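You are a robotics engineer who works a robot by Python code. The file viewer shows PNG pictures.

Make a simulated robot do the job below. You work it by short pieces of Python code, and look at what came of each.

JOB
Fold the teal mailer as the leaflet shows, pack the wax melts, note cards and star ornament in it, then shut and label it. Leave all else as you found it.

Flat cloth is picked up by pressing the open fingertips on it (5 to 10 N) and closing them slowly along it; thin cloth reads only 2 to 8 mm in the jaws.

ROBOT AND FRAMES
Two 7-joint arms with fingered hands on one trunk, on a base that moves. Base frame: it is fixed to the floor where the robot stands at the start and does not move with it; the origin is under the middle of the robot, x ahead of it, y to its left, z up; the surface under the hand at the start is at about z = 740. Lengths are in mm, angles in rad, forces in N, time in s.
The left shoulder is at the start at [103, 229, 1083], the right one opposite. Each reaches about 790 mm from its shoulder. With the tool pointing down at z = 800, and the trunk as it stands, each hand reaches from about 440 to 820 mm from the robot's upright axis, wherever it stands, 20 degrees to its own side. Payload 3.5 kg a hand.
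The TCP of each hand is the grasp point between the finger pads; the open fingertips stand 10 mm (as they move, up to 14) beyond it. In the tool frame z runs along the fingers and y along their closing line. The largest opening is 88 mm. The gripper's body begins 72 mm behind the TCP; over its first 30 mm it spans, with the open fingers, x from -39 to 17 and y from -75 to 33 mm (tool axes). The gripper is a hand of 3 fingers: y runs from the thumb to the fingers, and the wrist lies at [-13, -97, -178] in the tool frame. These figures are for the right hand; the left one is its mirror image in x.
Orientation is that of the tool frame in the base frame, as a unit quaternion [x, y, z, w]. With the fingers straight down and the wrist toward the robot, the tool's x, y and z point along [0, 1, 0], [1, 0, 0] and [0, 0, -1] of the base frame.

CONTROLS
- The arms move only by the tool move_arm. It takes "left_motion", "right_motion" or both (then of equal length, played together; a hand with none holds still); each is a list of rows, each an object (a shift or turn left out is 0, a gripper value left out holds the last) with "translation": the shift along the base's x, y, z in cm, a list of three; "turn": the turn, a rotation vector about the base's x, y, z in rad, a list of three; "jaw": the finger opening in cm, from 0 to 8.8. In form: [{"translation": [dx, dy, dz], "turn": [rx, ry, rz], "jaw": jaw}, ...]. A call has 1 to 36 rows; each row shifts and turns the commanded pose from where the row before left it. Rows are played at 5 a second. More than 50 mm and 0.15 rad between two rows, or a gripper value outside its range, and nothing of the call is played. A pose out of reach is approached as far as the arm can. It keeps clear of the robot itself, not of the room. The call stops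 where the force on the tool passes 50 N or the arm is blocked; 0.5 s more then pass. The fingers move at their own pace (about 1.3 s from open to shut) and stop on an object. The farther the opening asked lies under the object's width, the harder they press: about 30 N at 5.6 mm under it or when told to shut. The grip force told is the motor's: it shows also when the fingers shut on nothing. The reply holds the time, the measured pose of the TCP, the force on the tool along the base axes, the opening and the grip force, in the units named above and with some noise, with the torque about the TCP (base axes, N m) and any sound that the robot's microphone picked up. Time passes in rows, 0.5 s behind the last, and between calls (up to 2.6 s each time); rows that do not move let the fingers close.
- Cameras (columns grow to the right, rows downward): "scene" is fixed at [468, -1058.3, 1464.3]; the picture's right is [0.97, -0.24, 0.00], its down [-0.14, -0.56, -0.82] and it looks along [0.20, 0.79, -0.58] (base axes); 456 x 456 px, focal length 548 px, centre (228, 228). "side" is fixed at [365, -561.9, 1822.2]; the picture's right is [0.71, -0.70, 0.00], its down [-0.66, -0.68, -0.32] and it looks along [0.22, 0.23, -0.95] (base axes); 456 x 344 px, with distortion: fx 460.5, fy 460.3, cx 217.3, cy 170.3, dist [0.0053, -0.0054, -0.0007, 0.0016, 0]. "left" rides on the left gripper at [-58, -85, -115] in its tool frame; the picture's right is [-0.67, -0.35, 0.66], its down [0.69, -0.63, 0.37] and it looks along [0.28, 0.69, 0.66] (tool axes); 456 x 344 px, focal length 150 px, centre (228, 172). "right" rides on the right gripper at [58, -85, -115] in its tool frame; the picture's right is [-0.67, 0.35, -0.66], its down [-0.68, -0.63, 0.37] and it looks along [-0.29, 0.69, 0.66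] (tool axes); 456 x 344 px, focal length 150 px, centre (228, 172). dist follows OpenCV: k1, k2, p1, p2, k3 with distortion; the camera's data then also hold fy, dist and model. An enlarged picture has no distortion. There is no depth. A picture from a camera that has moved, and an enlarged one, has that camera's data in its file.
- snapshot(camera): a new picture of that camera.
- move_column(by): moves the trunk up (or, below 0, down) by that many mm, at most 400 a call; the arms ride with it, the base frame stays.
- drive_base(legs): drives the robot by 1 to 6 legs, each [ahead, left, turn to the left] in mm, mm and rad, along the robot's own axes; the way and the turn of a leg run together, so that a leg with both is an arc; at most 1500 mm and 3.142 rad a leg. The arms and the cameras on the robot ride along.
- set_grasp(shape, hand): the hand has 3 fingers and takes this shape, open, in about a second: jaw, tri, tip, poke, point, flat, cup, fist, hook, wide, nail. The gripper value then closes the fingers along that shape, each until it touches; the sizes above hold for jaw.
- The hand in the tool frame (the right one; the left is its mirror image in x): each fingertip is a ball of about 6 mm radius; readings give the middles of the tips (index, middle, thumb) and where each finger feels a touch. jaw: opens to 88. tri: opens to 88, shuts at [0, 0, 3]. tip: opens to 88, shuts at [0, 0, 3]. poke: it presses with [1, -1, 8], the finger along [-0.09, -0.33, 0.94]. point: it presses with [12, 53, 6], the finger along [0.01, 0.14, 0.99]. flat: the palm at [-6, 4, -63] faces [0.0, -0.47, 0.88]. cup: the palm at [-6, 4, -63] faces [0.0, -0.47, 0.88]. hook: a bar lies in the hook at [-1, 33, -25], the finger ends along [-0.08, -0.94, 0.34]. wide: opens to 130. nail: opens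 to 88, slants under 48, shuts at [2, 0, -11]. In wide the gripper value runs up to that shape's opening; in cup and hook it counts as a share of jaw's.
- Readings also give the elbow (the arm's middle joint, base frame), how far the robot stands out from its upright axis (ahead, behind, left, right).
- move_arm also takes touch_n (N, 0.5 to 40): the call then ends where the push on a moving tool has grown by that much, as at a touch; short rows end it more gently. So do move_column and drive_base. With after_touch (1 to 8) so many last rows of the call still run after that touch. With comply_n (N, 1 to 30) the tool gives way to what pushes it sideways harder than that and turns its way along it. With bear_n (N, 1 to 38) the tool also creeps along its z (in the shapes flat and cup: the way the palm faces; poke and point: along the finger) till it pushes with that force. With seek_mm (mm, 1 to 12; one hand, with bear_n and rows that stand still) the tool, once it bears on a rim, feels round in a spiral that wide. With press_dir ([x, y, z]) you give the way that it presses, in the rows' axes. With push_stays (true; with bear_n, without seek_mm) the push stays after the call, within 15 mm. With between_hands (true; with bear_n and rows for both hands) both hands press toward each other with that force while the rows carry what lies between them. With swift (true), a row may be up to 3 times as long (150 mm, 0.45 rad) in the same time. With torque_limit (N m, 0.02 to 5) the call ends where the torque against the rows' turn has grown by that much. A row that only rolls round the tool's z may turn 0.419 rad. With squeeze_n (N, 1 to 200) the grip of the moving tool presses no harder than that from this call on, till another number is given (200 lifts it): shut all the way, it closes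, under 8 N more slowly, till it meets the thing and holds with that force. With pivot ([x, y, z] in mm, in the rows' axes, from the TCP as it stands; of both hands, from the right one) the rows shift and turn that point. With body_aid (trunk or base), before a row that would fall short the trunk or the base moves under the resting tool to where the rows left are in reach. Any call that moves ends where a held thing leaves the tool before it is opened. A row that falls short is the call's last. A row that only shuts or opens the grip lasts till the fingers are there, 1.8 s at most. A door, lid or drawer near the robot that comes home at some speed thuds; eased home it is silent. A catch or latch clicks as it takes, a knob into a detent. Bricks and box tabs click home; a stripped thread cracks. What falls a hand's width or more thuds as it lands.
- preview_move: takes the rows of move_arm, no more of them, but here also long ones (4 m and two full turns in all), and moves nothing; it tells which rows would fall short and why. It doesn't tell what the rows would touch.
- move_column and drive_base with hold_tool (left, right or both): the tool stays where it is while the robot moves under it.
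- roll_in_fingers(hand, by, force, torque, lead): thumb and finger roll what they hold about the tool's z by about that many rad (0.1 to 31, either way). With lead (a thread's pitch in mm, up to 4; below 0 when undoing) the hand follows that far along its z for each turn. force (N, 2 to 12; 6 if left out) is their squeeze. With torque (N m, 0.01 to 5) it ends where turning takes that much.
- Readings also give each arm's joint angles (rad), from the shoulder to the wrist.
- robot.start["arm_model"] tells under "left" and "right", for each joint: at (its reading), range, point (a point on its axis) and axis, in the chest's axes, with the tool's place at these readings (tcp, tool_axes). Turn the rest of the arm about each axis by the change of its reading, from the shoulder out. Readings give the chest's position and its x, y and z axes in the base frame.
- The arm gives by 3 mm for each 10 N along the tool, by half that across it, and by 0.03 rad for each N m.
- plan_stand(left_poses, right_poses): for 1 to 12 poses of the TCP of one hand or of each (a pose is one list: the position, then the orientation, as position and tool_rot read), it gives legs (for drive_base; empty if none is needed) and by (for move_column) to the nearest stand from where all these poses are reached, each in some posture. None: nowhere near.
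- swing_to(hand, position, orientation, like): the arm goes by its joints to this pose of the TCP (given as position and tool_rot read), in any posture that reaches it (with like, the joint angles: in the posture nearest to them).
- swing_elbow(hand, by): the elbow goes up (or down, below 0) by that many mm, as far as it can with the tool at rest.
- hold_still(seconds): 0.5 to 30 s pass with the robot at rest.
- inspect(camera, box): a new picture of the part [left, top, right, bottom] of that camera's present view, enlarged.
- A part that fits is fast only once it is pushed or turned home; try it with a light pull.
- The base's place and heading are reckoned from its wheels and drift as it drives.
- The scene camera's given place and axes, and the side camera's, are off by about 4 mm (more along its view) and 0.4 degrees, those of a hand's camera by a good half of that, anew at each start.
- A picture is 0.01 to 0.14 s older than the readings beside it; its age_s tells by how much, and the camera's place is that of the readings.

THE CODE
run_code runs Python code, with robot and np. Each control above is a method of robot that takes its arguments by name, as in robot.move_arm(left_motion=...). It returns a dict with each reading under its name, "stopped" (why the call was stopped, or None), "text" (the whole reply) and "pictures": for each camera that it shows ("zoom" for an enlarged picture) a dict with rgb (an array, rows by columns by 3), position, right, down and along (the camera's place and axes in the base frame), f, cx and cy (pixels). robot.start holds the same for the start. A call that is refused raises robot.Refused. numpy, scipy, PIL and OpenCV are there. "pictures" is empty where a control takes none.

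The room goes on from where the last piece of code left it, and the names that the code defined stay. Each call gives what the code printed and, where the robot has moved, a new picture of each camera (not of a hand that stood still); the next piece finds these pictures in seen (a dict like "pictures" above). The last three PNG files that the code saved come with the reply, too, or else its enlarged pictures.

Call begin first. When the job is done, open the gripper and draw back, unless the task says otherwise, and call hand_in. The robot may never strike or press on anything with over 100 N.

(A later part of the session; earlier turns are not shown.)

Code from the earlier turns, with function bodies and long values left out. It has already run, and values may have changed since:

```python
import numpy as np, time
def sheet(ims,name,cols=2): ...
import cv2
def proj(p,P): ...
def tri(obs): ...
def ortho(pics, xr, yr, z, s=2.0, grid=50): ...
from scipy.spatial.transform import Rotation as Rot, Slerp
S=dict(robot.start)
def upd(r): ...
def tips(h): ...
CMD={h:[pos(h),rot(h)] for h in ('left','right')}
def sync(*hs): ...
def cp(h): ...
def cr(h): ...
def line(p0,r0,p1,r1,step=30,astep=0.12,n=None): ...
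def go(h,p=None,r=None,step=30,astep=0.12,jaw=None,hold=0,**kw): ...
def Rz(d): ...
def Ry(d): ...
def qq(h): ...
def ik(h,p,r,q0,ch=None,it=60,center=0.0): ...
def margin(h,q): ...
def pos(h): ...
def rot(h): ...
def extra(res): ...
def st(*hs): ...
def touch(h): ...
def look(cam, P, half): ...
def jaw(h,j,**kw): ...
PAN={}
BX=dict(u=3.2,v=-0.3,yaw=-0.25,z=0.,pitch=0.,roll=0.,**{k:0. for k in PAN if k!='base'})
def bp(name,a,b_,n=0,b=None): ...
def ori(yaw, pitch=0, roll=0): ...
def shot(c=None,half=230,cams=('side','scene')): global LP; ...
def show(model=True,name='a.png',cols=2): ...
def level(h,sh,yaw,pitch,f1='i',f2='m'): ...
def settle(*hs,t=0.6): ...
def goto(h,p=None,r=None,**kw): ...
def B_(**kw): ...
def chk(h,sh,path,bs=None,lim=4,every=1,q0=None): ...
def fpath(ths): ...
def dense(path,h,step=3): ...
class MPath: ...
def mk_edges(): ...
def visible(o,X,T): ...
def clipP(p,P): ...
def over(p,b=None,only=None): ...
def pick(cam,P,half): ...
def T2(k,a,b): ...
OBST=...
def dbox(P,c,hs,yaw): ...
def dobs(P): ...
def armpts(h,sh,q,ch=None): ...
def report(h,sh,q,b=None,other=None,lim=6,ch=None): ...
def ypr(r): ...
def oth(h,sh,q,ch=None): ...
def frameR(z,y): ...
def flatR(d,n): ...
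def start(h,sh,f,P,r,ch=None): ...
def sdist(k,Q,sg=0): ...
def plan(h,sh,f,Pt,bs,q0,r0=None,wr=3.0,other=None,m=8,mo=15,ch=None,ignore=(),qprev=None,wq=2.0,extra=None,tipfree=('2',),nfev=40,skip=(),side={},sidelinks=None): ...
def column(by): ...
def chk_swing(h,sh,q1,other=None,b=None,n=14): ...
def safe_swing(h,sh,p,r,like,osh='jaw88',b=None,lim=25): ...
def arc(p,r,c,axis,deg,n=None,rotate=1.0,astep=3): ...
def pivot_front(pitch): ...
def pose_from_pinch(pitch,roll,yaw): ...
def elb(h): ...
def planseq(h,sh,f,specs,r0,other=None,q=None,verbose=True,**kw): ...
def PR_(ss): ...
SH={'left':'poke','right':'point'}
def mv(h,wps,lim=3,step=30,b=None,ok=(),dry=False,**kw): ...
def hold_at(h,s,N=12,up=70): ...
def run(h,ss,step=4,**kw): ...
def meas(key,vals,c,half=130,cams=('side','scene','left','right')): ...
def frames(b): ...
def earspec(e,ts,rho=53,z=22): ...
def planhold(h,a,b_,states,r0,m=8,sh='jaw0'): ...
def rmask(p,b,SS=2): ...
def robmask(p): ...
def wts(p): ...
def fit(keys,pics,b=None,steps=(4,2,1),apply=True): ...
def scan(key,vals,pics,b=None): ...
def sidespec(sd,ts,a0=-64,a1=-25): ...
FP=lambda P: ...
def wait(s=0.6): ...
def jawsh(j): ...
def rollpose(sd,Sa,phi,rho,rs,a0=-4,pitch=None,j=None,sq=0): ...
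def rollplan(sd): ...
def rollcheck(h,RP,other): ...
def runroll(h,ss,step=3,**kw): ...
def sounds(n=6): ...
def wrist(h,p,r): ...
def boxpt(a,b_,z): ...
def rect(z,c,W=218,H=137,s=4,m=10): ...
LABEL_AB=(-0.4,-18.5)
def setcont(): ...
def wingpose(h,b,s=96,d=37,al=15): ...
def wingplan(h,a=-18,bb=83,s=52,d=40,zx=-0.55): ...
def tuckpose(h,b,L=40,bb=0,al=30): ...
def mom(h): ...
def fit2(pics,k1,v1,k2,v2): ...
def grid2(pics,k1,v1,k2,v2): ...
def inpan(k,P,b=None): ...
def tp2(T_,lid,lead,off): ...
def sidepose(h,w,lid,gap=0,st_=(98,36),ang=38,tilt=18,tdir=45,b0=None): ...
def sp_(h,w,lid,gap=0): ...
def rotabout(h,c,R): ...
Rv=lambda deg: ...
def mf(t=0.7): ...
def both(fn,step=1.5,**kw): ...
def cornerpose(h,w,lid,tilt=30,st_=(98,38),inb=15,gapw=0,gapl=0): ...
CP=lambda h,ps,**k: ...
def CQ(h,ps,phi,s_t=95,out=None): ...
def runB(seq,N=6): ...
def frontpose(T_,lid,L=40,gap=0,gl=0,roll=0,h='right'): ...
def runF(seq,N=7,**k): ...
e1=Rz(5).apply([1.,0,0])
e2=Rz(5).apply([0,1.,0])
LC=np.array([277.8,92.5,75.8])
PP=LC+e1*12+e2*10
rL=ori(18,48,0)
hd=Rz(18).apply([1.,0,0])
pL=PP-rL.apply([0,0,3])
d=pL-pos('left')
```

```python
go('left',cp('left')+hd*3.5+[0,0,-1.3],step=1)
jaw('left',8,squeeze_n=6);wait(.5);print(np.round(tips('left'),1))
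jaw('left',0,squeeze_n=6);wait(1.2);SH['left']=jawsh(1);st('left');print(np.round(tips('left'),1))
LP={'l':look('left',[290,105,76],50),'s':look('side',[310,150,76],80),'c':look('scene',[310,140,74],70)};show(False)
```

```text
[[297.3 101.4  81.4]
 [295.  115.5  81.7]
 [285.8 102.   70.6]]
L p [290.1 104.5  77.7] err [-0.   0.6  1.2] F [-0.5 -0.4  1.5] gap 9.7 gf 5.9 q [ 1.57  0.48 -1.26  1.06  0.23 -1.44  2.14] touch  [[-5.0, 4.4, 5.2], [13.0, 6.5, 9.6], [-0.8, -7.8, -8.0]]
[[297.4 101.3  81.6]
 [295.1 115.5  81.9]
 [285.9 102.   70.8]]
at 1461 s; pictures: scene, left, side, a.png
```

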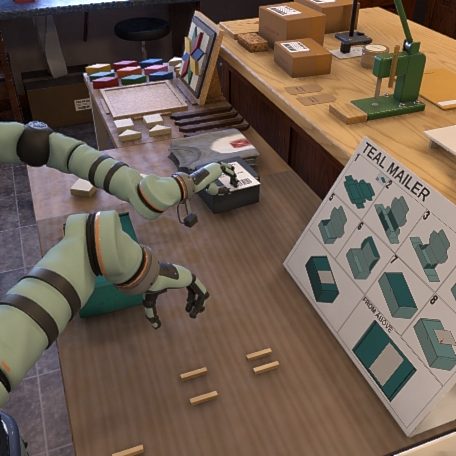

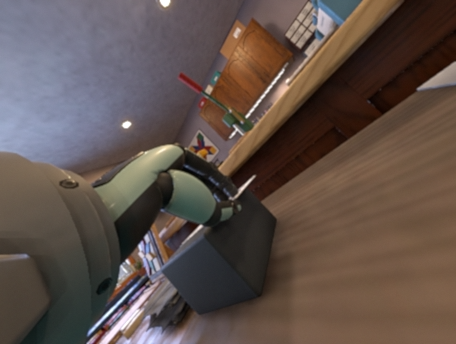

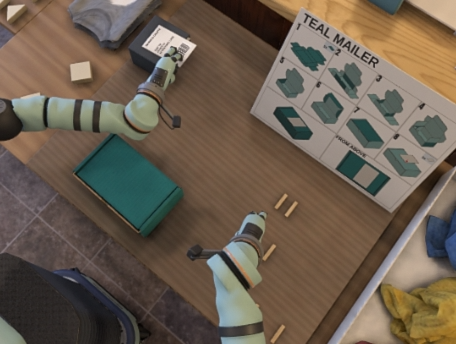

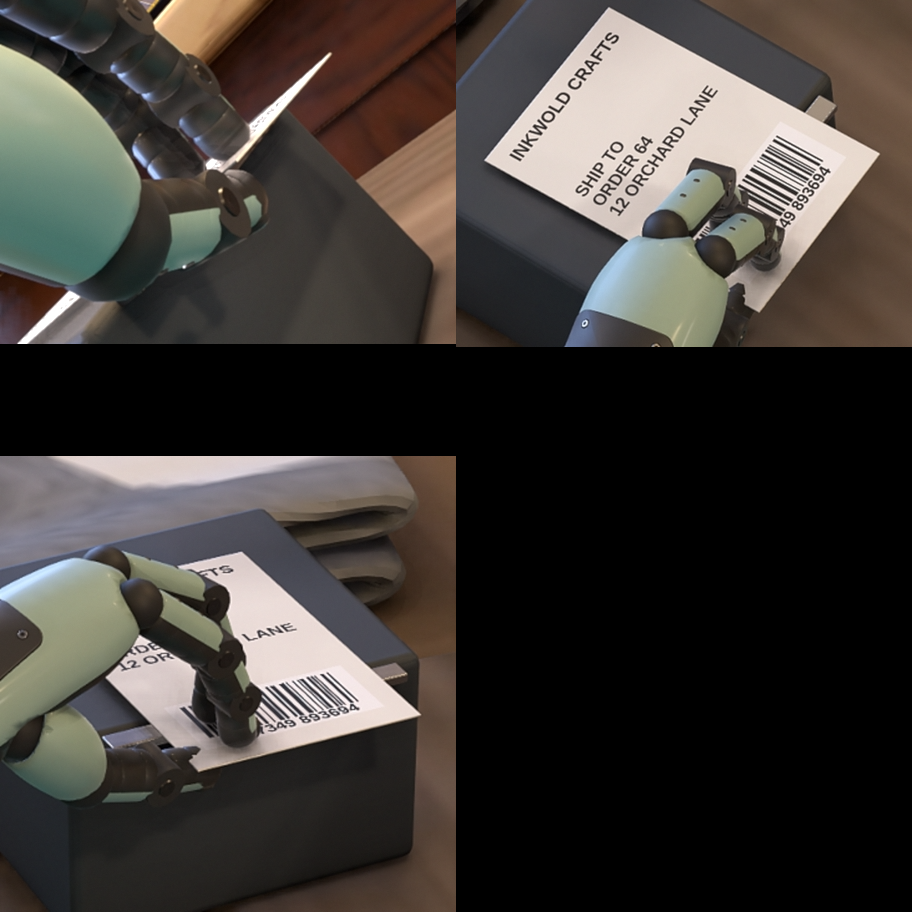

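```python
for k in range(3):
    r=go('left',cp('left')+[0,0,4],step=1,touch_n=6);f=mf(0.5);print(np.round(f['left'],1),S['left_finger_gap'],S['left_gripper_force'],touch('left'),extra(r))
    if r['stopped']: break
print(np.round(tips('left'),1))
LP={'l':look('left',[300,125,80],70),'s':look('side',[310,150,76],80),'c':look('scene',[310,140,80],70)};show(False)
```

```text
[ 0.1 -1.1  1. ] 8.1 5.6  [[-4.6, 3.1, 5.0], [11.9, 6.9, 9.9], [-1.1, -6.4, -8.5]] []
[ 0.4 -0.5  0.7] 7.5 5.4  [[-4.4, 2.8, 5.4], [12.0, 5.8, 8.2], [-0.8, -5.6, -9.7]] []
[ 0.3 -0.3  0.5] 7.6 5.5  [[-4.4, 1.7, 4.2], [10.8, 5.1, 7.4], [-0.9, -6.1, -8.3]] []
[[295.7 100.2  92.4]
 [293.7 114.5  94.2]
 [286.7 102.1  85. ]]
at 1466 s; pictures: scene, left, side, a.png
```

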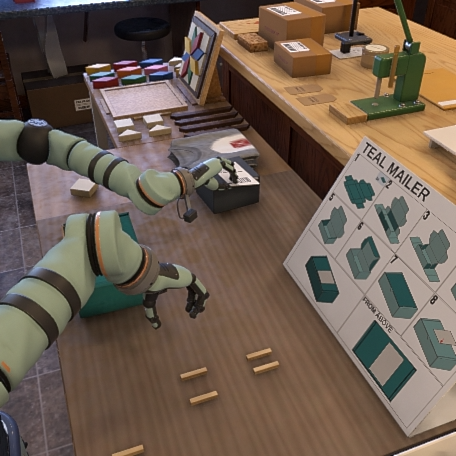

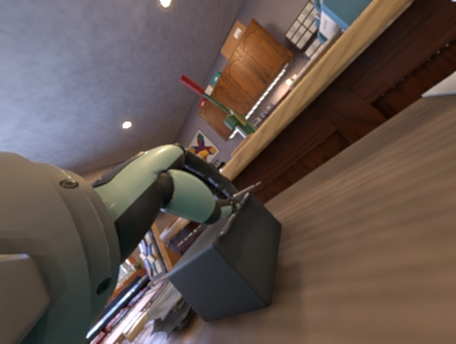

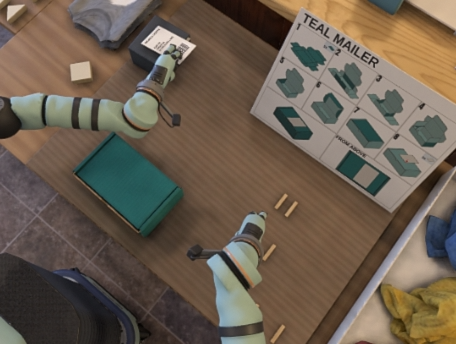

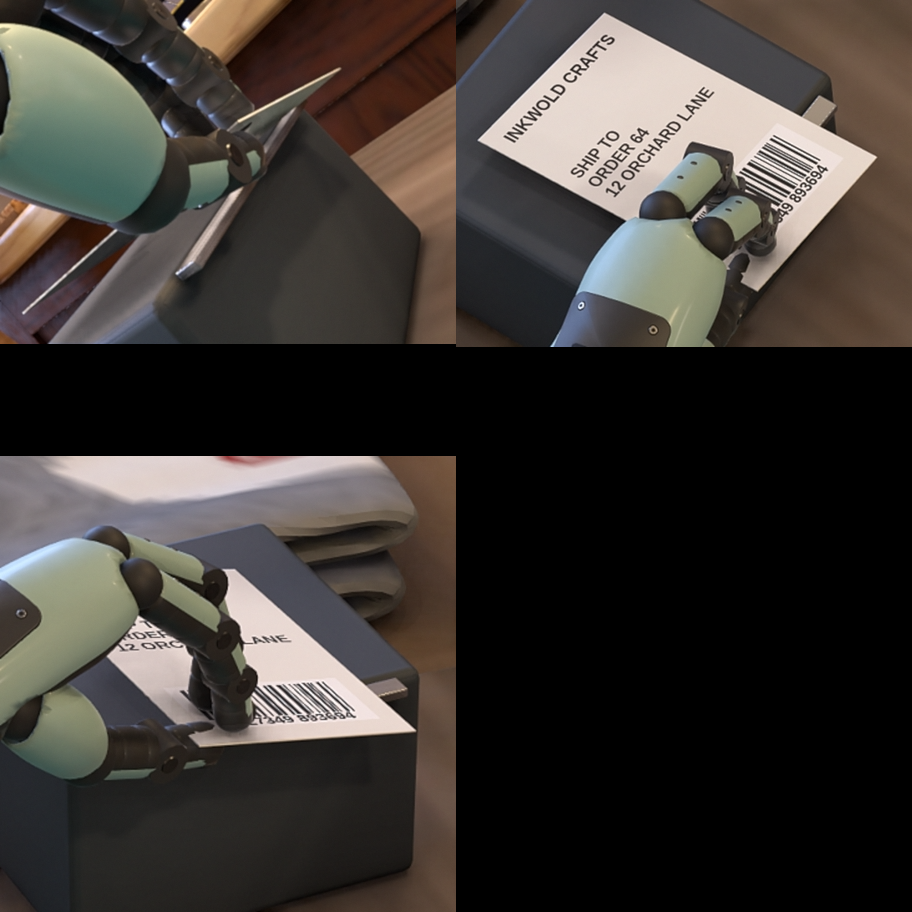

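```python
for k in range(7):
    r=go('left',cp('left')+[1.0,0.3,8],step=1.6,touch_n=6);f=mf(0.5);print(np.round(f['left'],1),S['left_finger_gap'],S['left_gripper_force'],touch('left'),extra(r))
    if r['stopped']: break
print(np.round(tips('left'),1))
LP={'l':look('left',[300,125,120],80),'s':look('side',[310,150,120],90),'c':look('scene',[310,140,120],85)};show(False)
```

```text
[0.4 0.2 0.4] 4.2 6.1  [[-4.1, 0.3, 4.2], [11.4, 3.0, 5.7], [-0.8, -3.3, -3.8]] []
[ 0.1  0.1 -0.1] 3.9 6.4  [[-4.0, 0.6, 4.3], [9.7, 2.9, 4.0], [0.2, -1.6, -0.2]] []
[-0.6 -0.4 -0.3] 3.5 5.8  [[-3.8, -0.5, 3.1], [10.3, 1.6, 2.6], [0.3, -0.5, 1.1]] []
[-0.1 -0.2  0.1] 2.9 5.9  [[-3.5, -0.1, 3.1], [10.1, 1.0, 2.1], [-0.4, -0.1, 1.2]] []
[ 0.1  0.2 -0.1] 0.2 5.9  [[-4.8, -0.8, 1.2], [10.1, -0.1, 3.2], [-0.6, -1.5, 2.2]] []
[-0.4  0.3  0.2] 0.2 5.9  [[-5.2, 0.6, 2.8], [9.7, 0.4, 2.7], [-0.5, -0.9, 2.6]] []
[-0.  -0.1 -0.1] 0.2 6.1  [[-5.0, -0.1, 2.2], [9.0, 0.1, 3.3], [-1.4, -1.0, 1.9]] []
[[306.4 104.7 145.4]
 [302.3 116.6 146.3]
 [298.4 105.9 138.3]]
at 1481 s; pictures: scene, left, side, a.png
```

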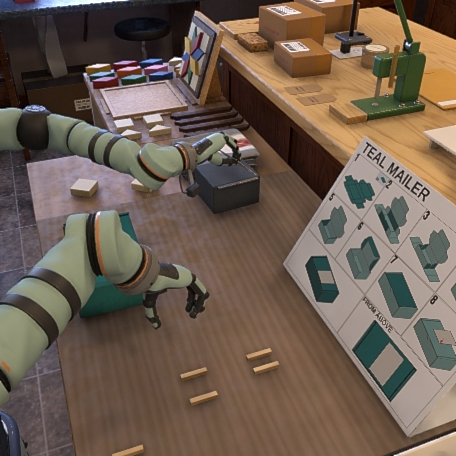

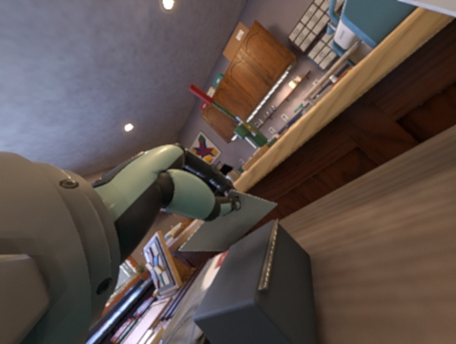

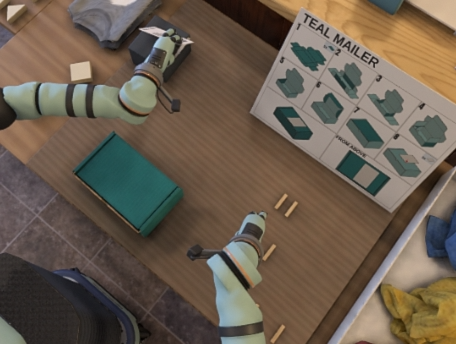

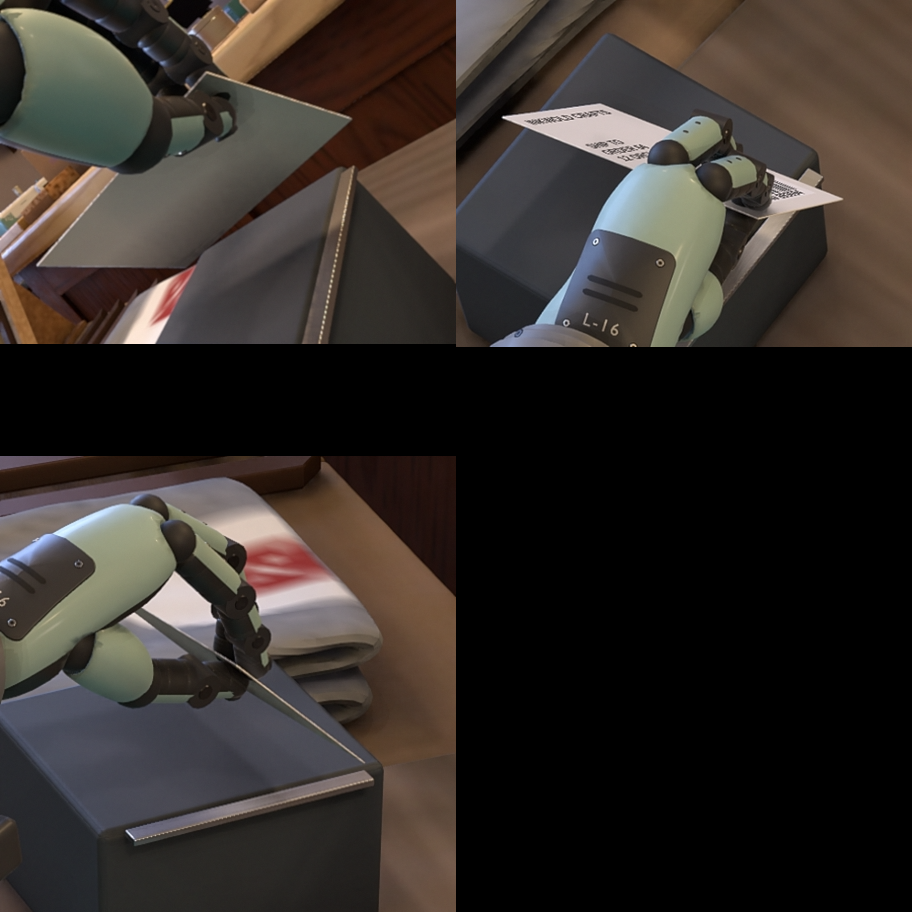

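```python
go('left',cp('left')+[-10,0,30],step=5);wait(1);st('left')
LP={'l':look('left',[300,140,150],95),'s':look('side',[310,150,150],90)}
sheet([cv2.resize(p['rgb'],None,fx=2,fy=2,interpolation=cv2.INTER_CUBIC) for p in LP.values()],'a.png',1)
```

```text
L p [290.1 106.9 173.7] err [ 3.   0.9 -0.8] F [-0.4 -0.9 -0.2] gap 0.2 gf 6.1 q [ 1.67  0.57 -1.15  1.2   0.38 -1.52  1.98] touch  [[-5.4, -0.7, 2.8], [9.1, 0.2, 3.4], [-0.5, 0.9, 3.9]]
at 1484 s; pictures: scene, left, side, a.png
```

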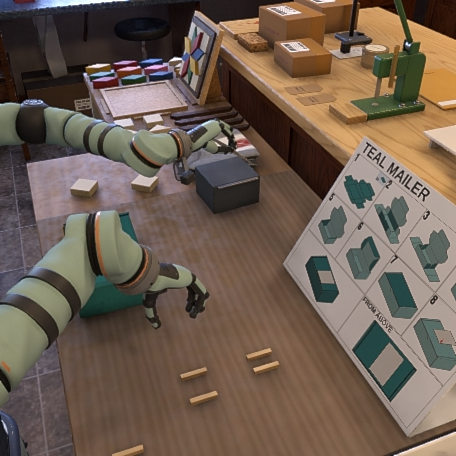

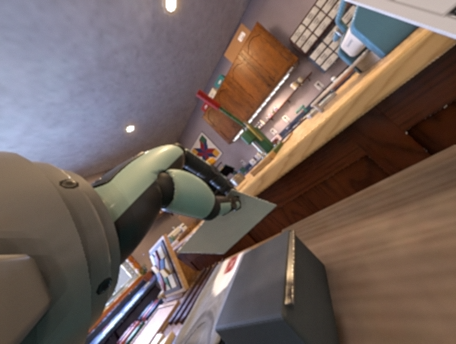

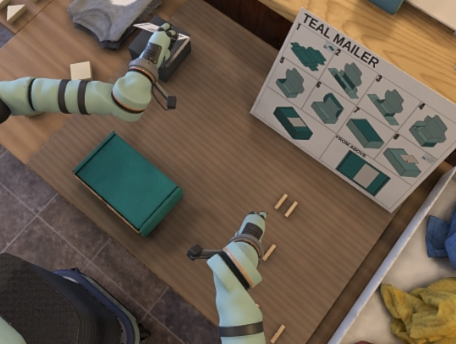

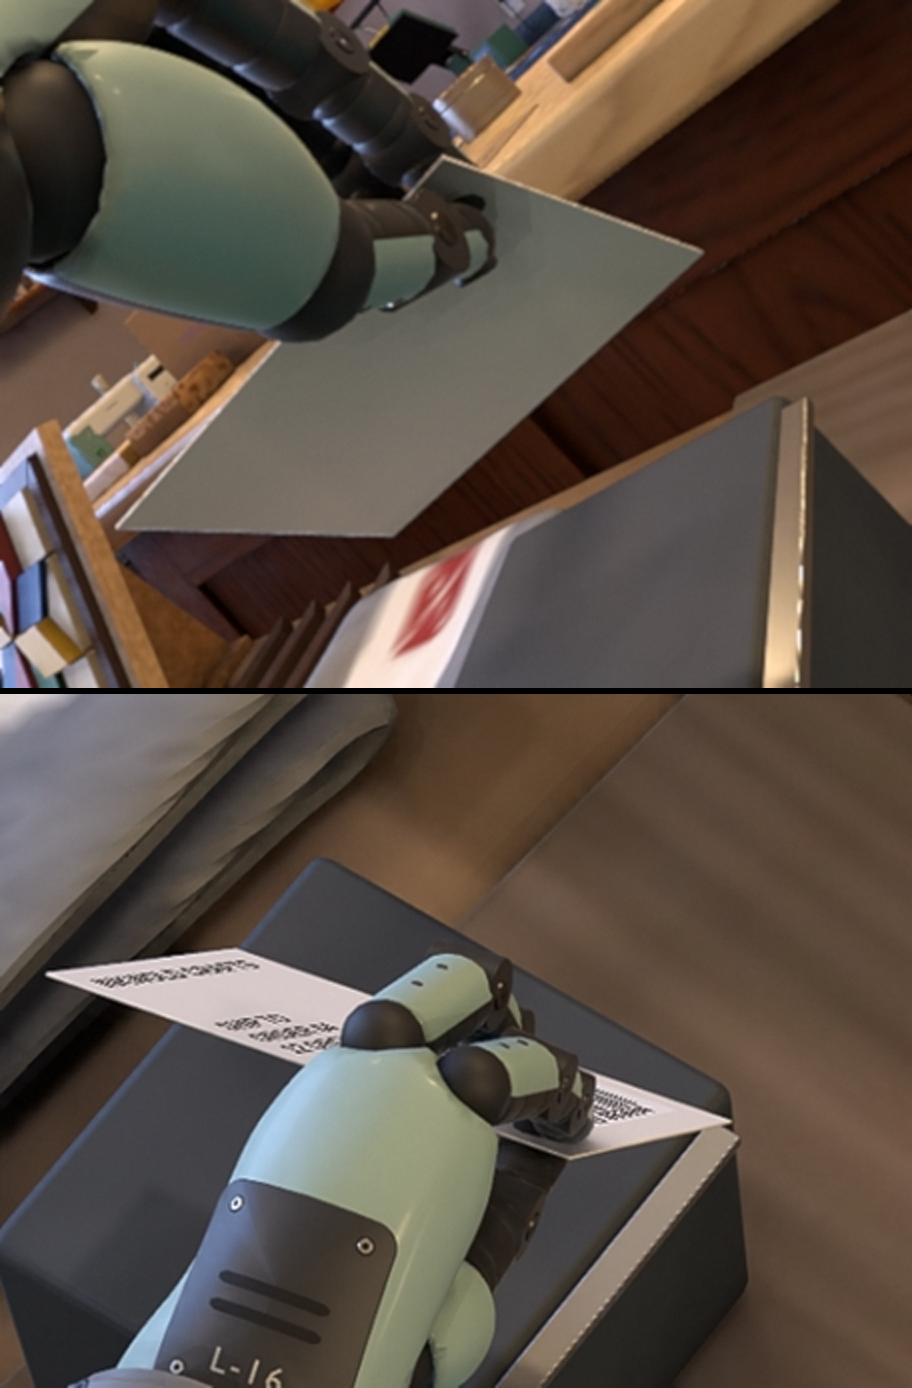

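```python
from scipy.optimize import least_squares
LW,LL=76.3,114.5
LCN=np.array([[0,0,0],[LW,0,0],[LW,LL,0],[0,LL,0.]])  # near-free, far-free, far-back, near-back
def fitlabel(obs,x0):
    def res(x):
        R=Rot.from_rotvec(x[3:]);P=R.apply(LCN)+x[:3]
        return np.concatenate([proj(p,P[i])-np.array(uv) for p,i,uv in obs])
    s=least_squares(res,x0);print('rms',np.sqrt((s.fun**2).mean()).round(2));return s.x[:3],Rot.from_rotvec(s.x[3:])
l_,s_=LP['l'],LP['s']
obs=[(l_,0,(443/2,155/2)),(l_,1,(704/2,251/2)),(l_,2,(396/2,537/2)),(l_,3,(116/2,528/2)),(s_,0,(570/2,(1159-694)/2)),(s_,1,(733/2,(1122-694)/2)),(s_,2,(238/2,(948-694)/2)),(s_,3,(46/2,(973-694)/2))]
lp,lr=fitlabel(obs,np.r_[285,95,180,(Rz(5)*Ry(40)).as_rotvec()])
print(np.round(lr.apply(LCN)+lp,1));
Lt=rot('left').inv().apply(lp-pos('left'));Lr=rot('left').inv()*lr
print('corners in tool',np.round(Lr.apply(LCN)+Lt,1),'normal in tool',np.round(Lr.apply([0,0,1]),2))
print('tips in label',np.round(lr.inv().apply(tips('left')-lp),1))
```

```text
rms 3.32
[[286.2  95.8 180.8]
 [338.8 103.9 126.1]
 [311.7 214.7 116.5]
 [259.2 206.7 171.2]]
corners in tool [[ -9.4   0.5 -10. ]
 [-17.6  -5.1  65.7]
 [ 96.2  -6.   78. ]
 [104.5  -0.4   2.3]] normal in tool [0.   1.   0.07]
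tips in label [[12.4  6.8  5.1]
 [10.8 19.3  5.3]
 [10.7  8.7 -3.8]]
at 1484 s; pictures: none, as the robot has not moved
```

```python
sync('left','right')
mv('left',[([170,140,200],ori(5,38,0)),([110,150,200],ori(-15,25,0))],lim=10,step=15)
column(120);st();print(elb('left'),elb('right'))
def lidtop(a,b_,h=0):
    R,t=frames(BX)['lid'];P=boxpt(a,b_,66);n=-R[:,2];P=P-n*((P-t)@n-1.3)
    return P+n*h,n
def label_target(th,h=0,da=0,db=0,dy=0):
    P,n=lidtop(LABEL_AB[0]-LL/2+da,LABEL_AB[1]-LW/2+db,h)      # far-free corner
    ey=Rz(BX['yaw']+dy).apply([1.,0,0]);ey-=n*(ey@n);ey/=np.linalg.norm(ey)
    R0_=Rot.from_matrix(np.array([np.cross(ey,n),ey,n]).T);R=R0_*Ry(th)
    return P-R.apply(LCN[1]),R
def hand_for(lp,lr):
    r=lr*Lr.inv();return lp-r.apply(Lt),r
p,r=hand_for(*label_target(42,h=25));print(np.round(p),ypr(r))
wps=[([40,110,200],ori(-50,8,0)),([-30,60,190],ori(-85,12,0)),(p+[0,10,30],ori(-87,30,0)),(p,r)]
q=qq('left');pp,rr=CMD['left']
for w in wps:
    for a,c in line(pp,rr,np.array(w[0],float),w[1],10,0.06): q,e=ik('left',a,c,q,center=.15)
    pp,rr=np.array(w[0],float),w[1];print(np.round(q,2),round(e,1),round(margin('left',q),2))
mv('left',wps,lim=8,dry=True)
```

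```text
[] [-502.38    3.03  393.3 ]
L p [109.2 150.8 201. ] err [0. 0. 0.] F [-0.1  0.1  0. ] gap 0.2 gf 5.4 q [ 1.2   1.02 -1.11  1.81  0.68 -0.98  1.45] touch  [[-4.9, -0.5, 2.4], [9.1, 0.0, 3.8], [-1.1, -0.7, 2.9]]
R p [  41.1 -298.   142. ] err [0. 0. 0.] F [ 0.1 -0.3 -0.3] gap 42.1 gf 0.0 q [ 0.96  1.27 -0.89  1.79  1.33 -1.1   0.97] touch None
[-220.33  434.37  345.6 ] [-290.8  -488.71  353.9 ]
[-67.  -2. 133.] [-88.  53.   7.]
[ 1.32  1.05 -1.13  1.76  1.61 -0.88  0.38] 0.0 0.76
[ 1.07  0.84 -0.79  1.73  2.03 -1.22 -0.27] 0.0 0.78
[ 0.77  0.65 -0.61  1.79  1.96 -1.09 -0.5 ] 0.0 0.72
[ 0.5   0.34 -0.34  1.59  2.23 -1.25 -1.08] 0.0 0.64
at 1490 s; pictures: scene, left, side
```

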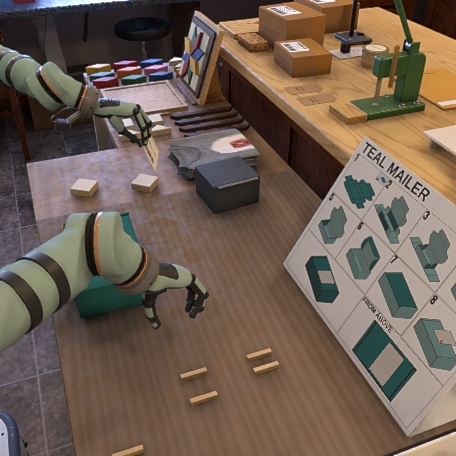

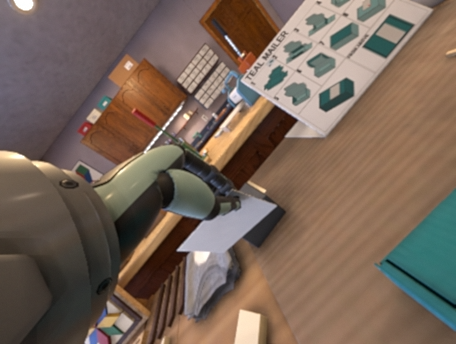

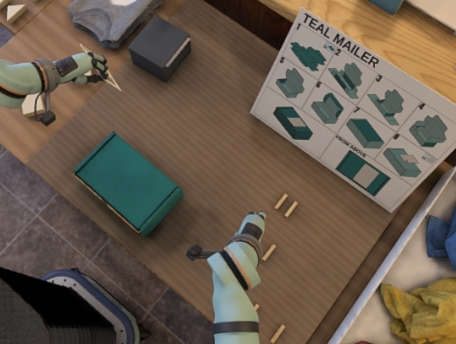

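```python
mv('right',[([30,-390,110],ori(0,15,0))],lim=15)
upd(robot.swing_elbow(hand='right',by=-120));settle();print(elb('right'))
pics=shot(bp('base',0,0,50),135,cams=('side','scene'))
fit(['u','v','yaw'],pics,steps=(1,.5))
sheet([ortho([pics[0]],(-100,70),(-125,125),64,s=3.5,grid=20),ortho([pics[1]],(-100,70),(-125,125),64,s=3.5,grid=20)],'a.png',1)
```

```text
[-388.79 -485.45  227.5 ]
Traceback (most recent call last):
  File "code78", line 30, in <genexpr>
    def cost(b): return sum((rmask(p,b)*W).sum() for p,W in zip(pics,Wt))
                             ~~~~~^^^^^
  File "code78", line 4, in rmask
    M=_rm(p,b,SS);T=frames(b);R,t=T['base'];Q=SLOTS@R[:,:2].T+t+R[:,2]*TH/2;c=Q.mean(1)+R[:,2]*1.5
  File "code42", line 56, in rmask
    for q in px(Qs[visible(o,Ms,T)]): cv2.fillConvexPoly(M,q,0,8,4)
                   ~~~~~~~^^^^^^^^
  File "code42", line 30, in visible
    H=ol[:2]+(Xl[m,:2]-ol[:2])*s[m,None];i=np.where(m)[0];vis[i[PP[k].contains_points(H)]]=False
                                                                ~~^^^
IndexError: only integers, slices (`:`), ellipsis (`...`), numpy.newaxis (`None`) and integer or boolean arrays are valid indices
at 1494 s; pictures: scene, right, side, 2366_zoom.png, 2367_zoom.png
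```

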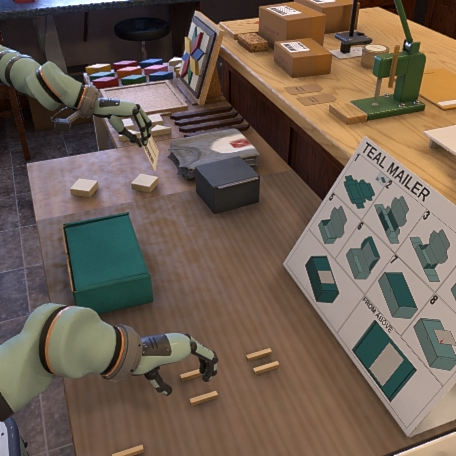

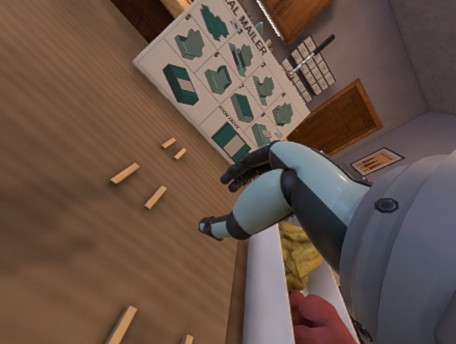

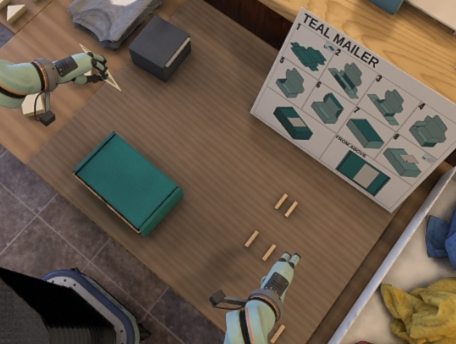

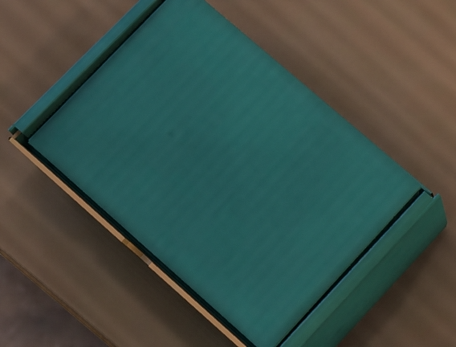

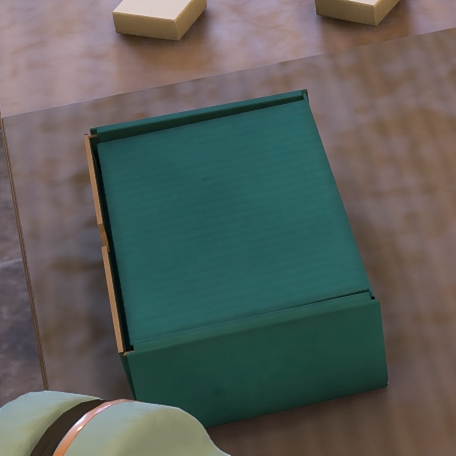

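```python
cands=[v for k,v in globals().items() if isinstance(v,type) and hasattr(v,'contains_points')];print(cands)
PINCH=PP
PP={k:cands[0](np.array(PAN[k][3],float)) for k in PAN}
pics=shot(bp('base',0,0,45),165,cams=('side','scene'))
fit(['u','v','yaw'],pics,steps=(1,.5))
sheet([ortho([pics[0]],(-100,70),(-125,125),64,s=3.5,grid=20),ortho([pics[1]],(-100,70),(-125,125),64,s=3.5,grid=20)],'a.png',1)
```

```text
[<class 'MPath'>]
{'u': -16.3, 'v': 2.5, 'yaw': -2.4}
at 1494 s; pictures: a.png
```

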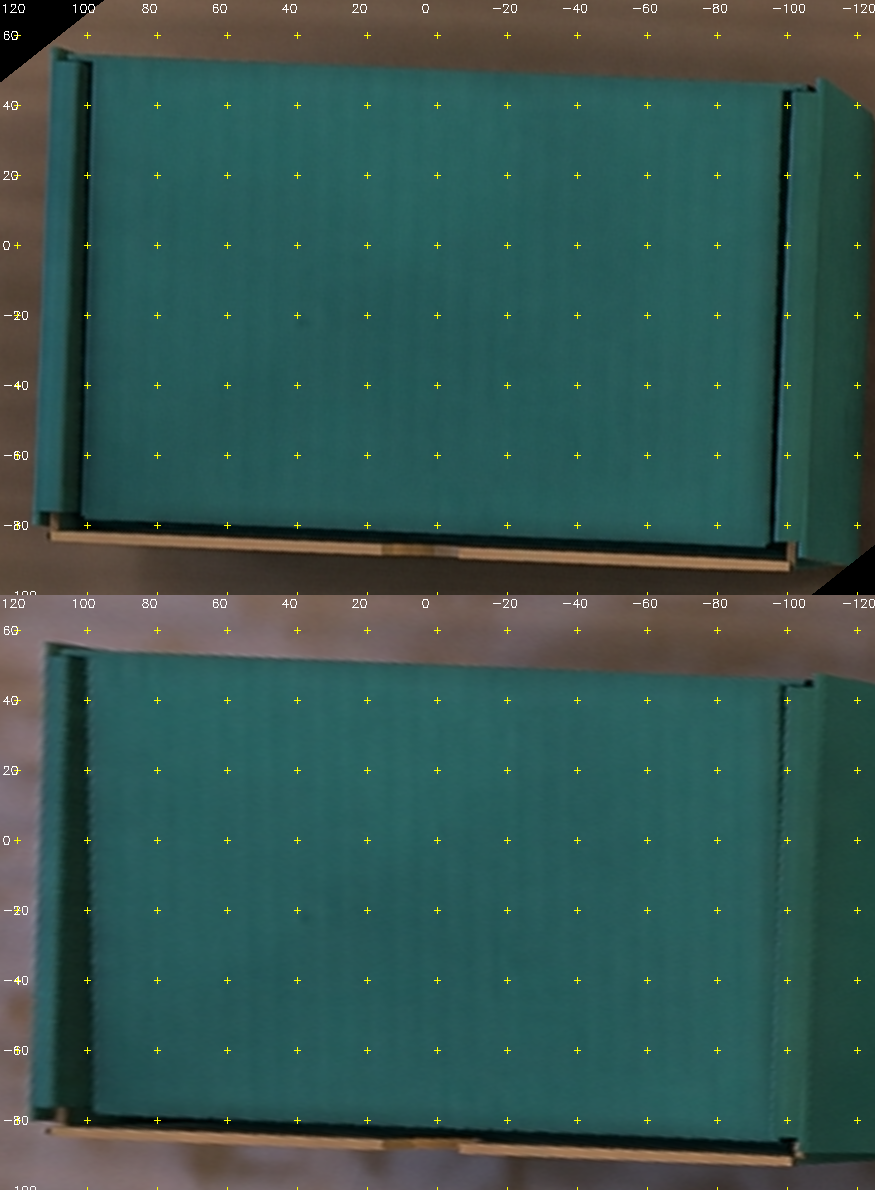

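```python
LABEL_AB=(-0.8,-18.5);BX['lid']=94.5
p,r=hand_for(*label_target(42,h=25))
wps=[([40,110,200],ori(-50,8,0)),([-30,60,190],ori(-85,12,0)),(p+[0,10,30],ori(-87,30,0)),(p,r)]
mv('left',wps,lim=8,step=15);goto('left',p,r);wait();st('left')
def drawlabel(pic,lp,lr,col=(255,255,0),im=None):
    im=pic['rgb'].copy() if im is None else im;C=lr.apply(LCN)+lp
    for i in range(4):
        for t in np.linspace(0,1,25):
            u,v=proj(pic,C[i]*(1-t)+C[(i+1)%4]*t);cv2.circle(im,(int(round(u-.5)),int(round(v-.5))),1,col,-1)
    return im
def cur_label(): return pos('left')+rot('left').apply(Lt),rot('left')*Lr
pics=shot(boxpt(0,-18,85),95,cams=('side','scene','left','right'))
sheet([drawlabel(p_,*label_target(0),col=(255,0,0),im=drawlabel(p_,*cur_label())) for p_ in pics],'a.png',2)
```

```text
L p [-66.8  -3.4 133. ] err [ 0.4 -1.4 -0.2] F [-0.3 -0.2  1. ] gap 0.2 gf 6.0 q [ 0.65  0.61 -0.68  1.61  2.54 -0.91 -1.39] touch  [[-4.9, 0.0, 1.9], [8.5, 0.5, 2.7], [-1.2, -0.5, 1.8]]
at 1501 s; pictures: scene, left, side, a.png
```

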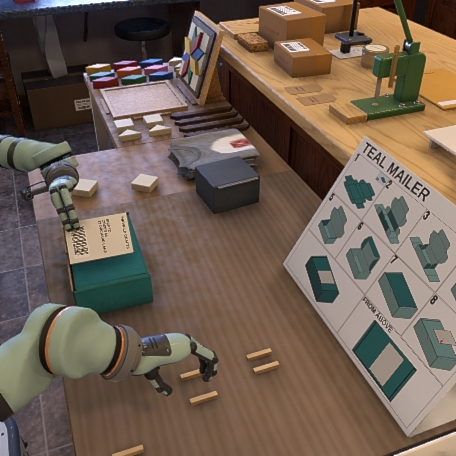

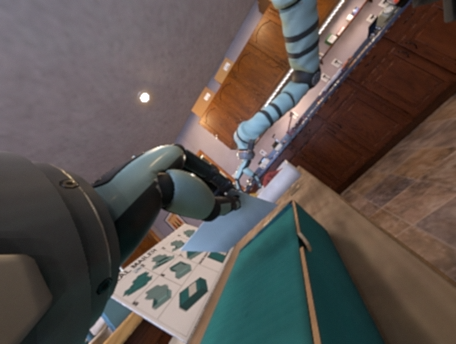

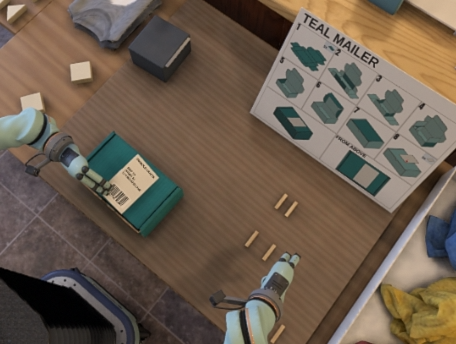

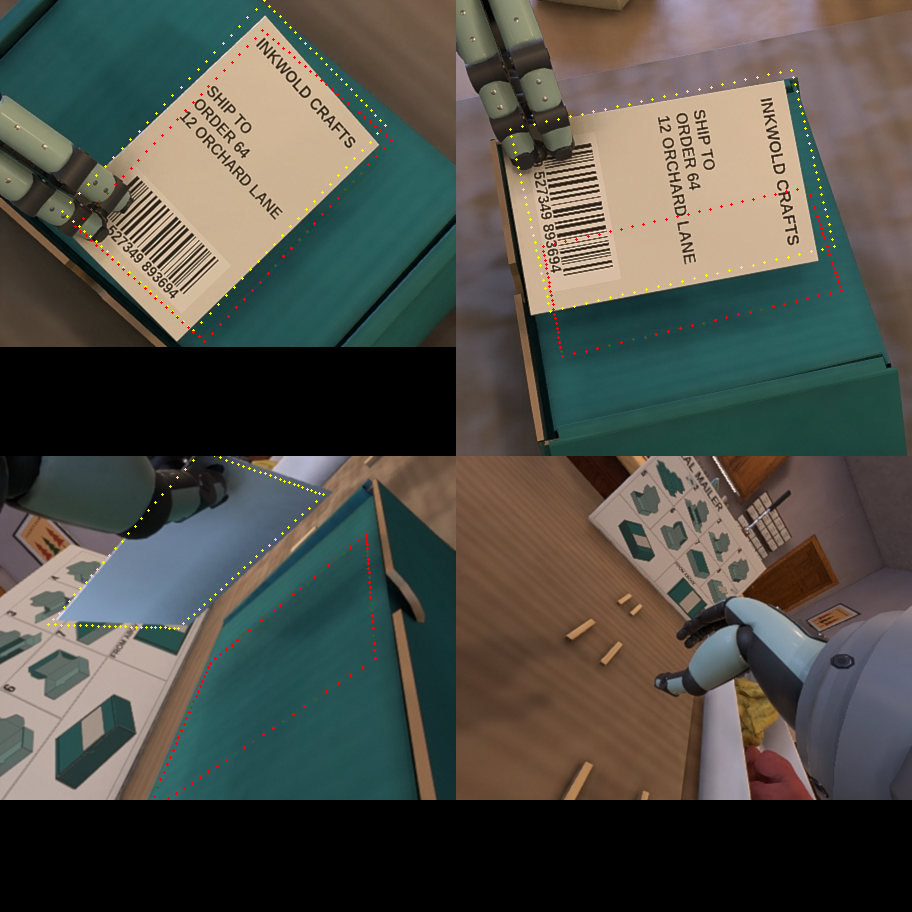

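```python
def corners(pic,guess,rad=14):
    im=pic['rgb'].astype(float);m=((im[...,0]>120)&(im[...,0]>im[...,2]*1.03)&(im[...,1]>100)).astype(np.uint8)
    g=cv2.GaussianBlur(im[...,0].astype(np.float32),(0,0),0.8);out=[]
    for u,v in guess:
        c=np.array([[[u-.5,v-.5]]],np.float32);c=cv2.cornerSubPix(g,c,(4,4),(-1,-1),(3,30,0.01));out.append(c[0,0]+.5)
    return np.array(out)
cs=corners(pics[0],[(177,341),(378,145),(265,17)]);cc=corners(pics[1],[(75,314),(361,260),(329,81)]);print(cs,cc)
for i in range(3): print(tri([(pics[0],*cs[i]),(pics[1],*cc[i])]))
lp0,lr0=cur_label()
lp,lr=fitlabel([(pics[0],i+1,cs[i]) for i in range(3)]+[(pics[1],i+1,cc[i]) for i in range(3)],np.r_[lp0,lr0.as_rotvec()])
print(np.round(lr.apply(LCN)+lp-(lr0.apply(LCN)+lp0),1))
Lt=rot('left').inv().apply(lp-pos('left'));Lr=rot('left').inv()*lr
print('corners in tool',np.round(Lr.apply(LCN)+Lt,1),'tips in label',np.round(lr.inv().apply(tips('left')-lp),1))
```

```text
[[176.65 341.67]
 [379.29 144.9 ]
 [265.17  15.35]] [[ 74.97 315.28]
 [362.51 260.66]
 [327.93  80.4 ]]
(array([-84.97, -49.62,  85.07]), [np.float64(0.0), np.float64(0.0)])
(array([ 29.29, -60.13,  88.28]), [np.float64(0.0), np.float64(0.0)])
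(array([ 33.03,  -4.96, 141.24]), [np.float64(0.0), np.float64(0.0)])
rms 0.38
[[-4.1  1.6 -0.4]
 [-7.3  3.  -1.7]
 [-7.6 -2.5 -3.2]
 [-4.4 -3.8 -1.9]]
corners in tool [[-13.4  -0.6 -11.4]
 [-24.9  -7.7  63.7]
 [ 88.2  -6.5  81.1]
 [ 99.7   0.7   6.1]] tips in label [[13.  10.2  5.8]
 [10.6 24.1  6.1]
 [11.  14.1 -2.7]]
at 1501 s; pictures: none, as the robot has not moved
```

```python
def measlabel(verbose=True,half=85):
    global pics
    lp0,lr0=cur_label() if 'LEST' not in globals() or LEST is None else LEST
    C=lr0.apply(LCN)+lp0
    pics=shot(C.mean(0),half,cams=('side','scene'));obs=[]
    for p_ in pics:
        im=p_['rgb'].astype(float);m=((im[...,0]>110)&(im[...,0]>im[...,1]*1.0)&(im[...,1]>95)).astype(np.uint8)
        reg=np.zeros_like(m);cv2.fillConvexPoly(reg,np.int32(proj(p_,C.mean(0)+(C-C.mean(0))*1.25)),1)
        m=cv2.morphologyEx(m*reg,cv2.MORPH_OPEN,np.ones((3,3),np.uint8));n,lab,stt,_=cv2.connectedComponentsWithStats(m);ys,xs=np.where(lab==1+stt[1:,4].argmax());X=np.c_[xs,ys]+.5
        uv=proj(p_,C)
        for i in (1,2,3):
            a=uv[i]-uv[i-1];c=uv[i]-uv[(i+1)%4];d=a/np.linalg.norm(a)+c/np.linalg.norm(c);g=X[(X@d).argmax()]
            obs.append((p_,i,corners(p_,[g])[0]))
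    lp,lr=fitlabel(obs,np.r_[lp0,lr0.as_rotvec()]);C=lr.apply(LCN)+lp
    tp_,tr_=label_target(0);T_=tr_.inv().apply(C-tp_)-LCN
    if verbose: print('corner errors (right,back,up):',np.round(T_,1).tolist())
    return lp,lr,T_
LEST=None
p,r=hand_for(*label_target(41,h=3.5));print(np.round(p),ypr(r))
mv('left',[(p+[0,0,10],r)],lim=8,step=6);goto('left',p+[0,0,10],r);go('left',p,r,step=2);wait();st('left')
lp,lr,E=measlabel()
sheet([drawlabel(p_,*label_target(0),col=(255,0,0),im=drawlabel(p_,lp,lr)) for p_ in pics],'a.png',2)
```

```text
[-62.  -2. 112.] [-85.  55.   7.]
L p [-62.5  -3.1 110.6] err [-0.9 -0.8 -1. ] F [ 0.1 -0.4 -0.8] gap 0.2 gf 5.8 q [ 0.56  0.52 -0.61  1.52  2.54 -0.96 -1.48] touch  [[-5.2, 0.3, 2.6], [8.7, -0.6, 1.3], [-0.5, -0.2, 2.0]]
rms 9.16
corner errors (right,back,up): [[18.7, -4.9, 45.8], [5.1, 3.0, 3.0], [-9.9, 2.0, 1.8], [3.7, -5.9, 44.6]]
at 1505 s; pictures: scene, left, side, a.png
```

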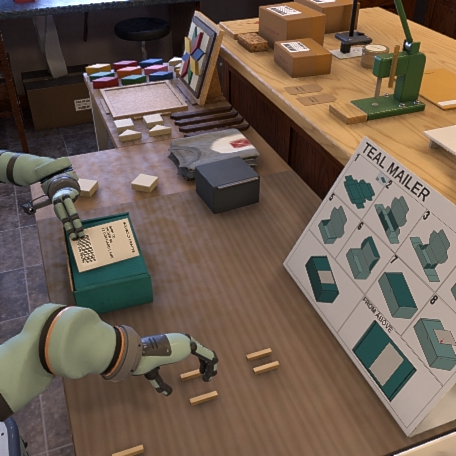

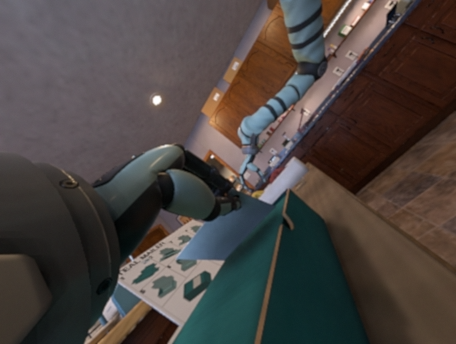

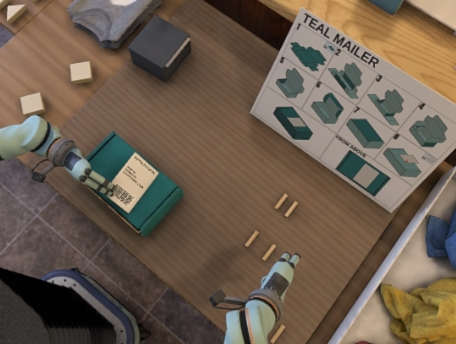

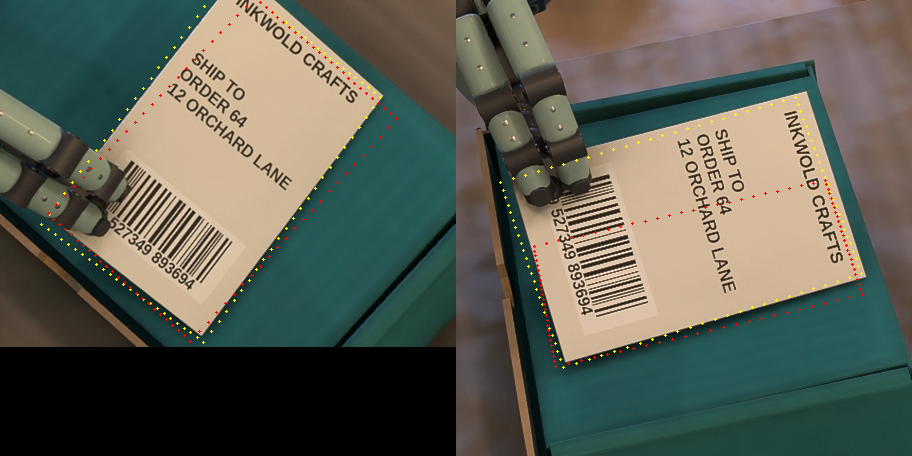

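```python
lp,lr,E=measlabel(half=115)
lp0,lr0=cur_label();print('vs model',np.round(lr.apply(LCN)+lp-(lr0.apply(LCN)+lp0),1).tolist(),ypr(rot('left')),ypr(cr('left')))
l_=look('left',lr.apply(LCN).mean(0)+lp,70)
sheet([drawlabel(p_,*label_target(0),col=(255,0,0),im=drawlabel(p_,lp,lr)) for p_ in pics+[l_]]+[l_['rgb']],'a.png',2)
```

```text
rms 0.32
corner errors (right,back,up): [[21.0, -0.8, 52.6], [2.6, 4.3, 3.1], [-10.5, 3.5, -0.4], [7.9, -1.6, 49.1]]
vs model [[0.1, -1.5, 0.1], [5.0, -1.5, 0.4], [4.9, 11.4, -3.4], [-0.0, 11.4, -3.7]] [-85.  56.   7.] [-85.  55.   7.]
at 1505 s; pictures: a.png
```

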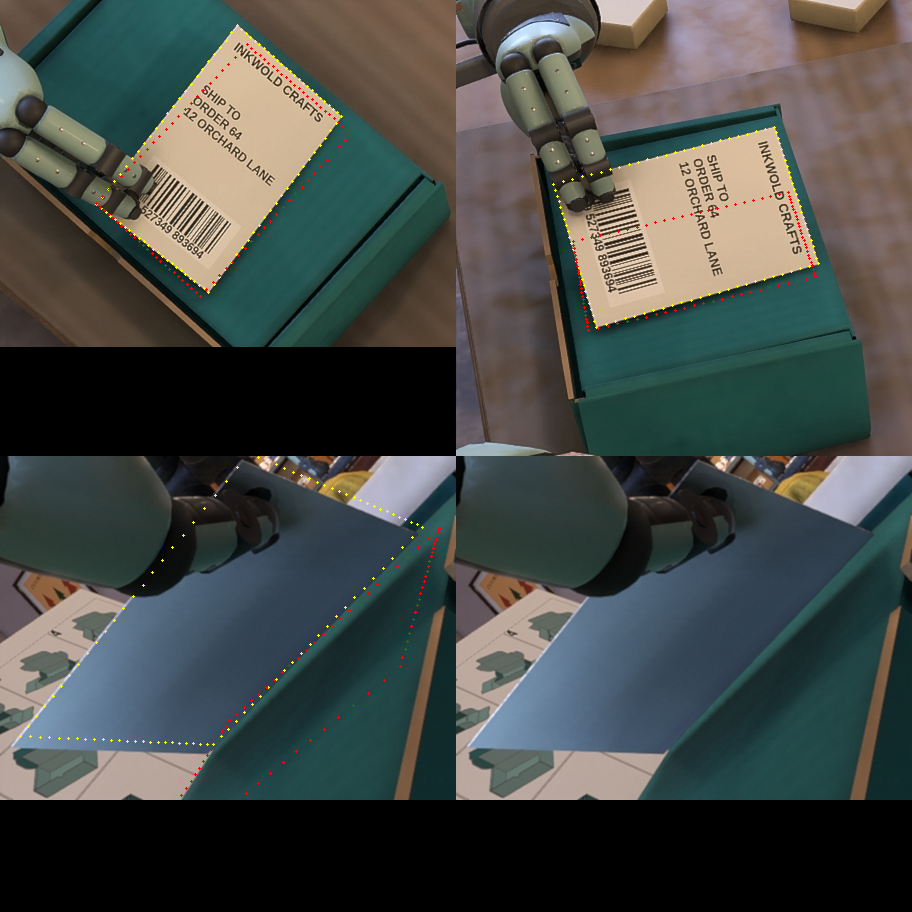

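```python
go('left',cp('left')+[0,0,6],step=1.5);wait(1);st('left')
LEST=(lp+[0,0,6],lr);lp,lr,E=measlabel(half=115);print(np.round(lr.inv().apply(tips('left')-lp),1).tolist())
wait(3);LEST=(lp,lr);lp,lr,E=measlabel(half=115)
Lt=rot('left').inv().apply(lp-pos('left'));Lr=rot('left').inv()*lr;LEST=None
print('corners in tool',np.round(Lr.apply(LCN)+Lt,1).tolist());p,r=hand_for(*label_target(38,h=3.5));print(np.round(p),ypr(r))
```

```text
L p [-62.8  -3.9 116.9] err [-1.2 -1.5 -0.7] F [ 0.4 -0.5 -0.4] gap 0.2 gf 5.9 q [ 0.57  0.53 -0.61  1.54  2.54 -0.95 -1.46] touch  [[-3.7, -0.2, 2.7], [9.4, -0.1, 3.3], [0.4, -0.3, 2.9]]
rms 0.27
corner errors (right,back,up): [[20.4, -0.1, 59.4], [1.6, 1.7, 9.3], [-5.0, 1.5, 5.9], [13.8, -0.4, 56.0]]
[[13.0, 10.5, 5.5], [11.0, 22.9, 6.2], [12.9, 13.5, -3.4]]
rms 0.33
corner errors (right,back,up): [[19.9, 0.0, 59.3], [-0.8, 3.0, 7.1], [-5.0, 2.9, 9.2], [15.7, -0.1, 61.4]]
corners in tool [[-12.4, -0.3, -11.9], [-21.0, -11.2, 63.1], [92.7, -10.7, 76.3], [101.4, 0.2, 1.3]]
[-63.  -1. 109.] [-87.  61.   6.]
at 1510 s; pictures: scene, left, side, 2401_zoom.png, 2403_zoom.png, 2404_zoom.png
```

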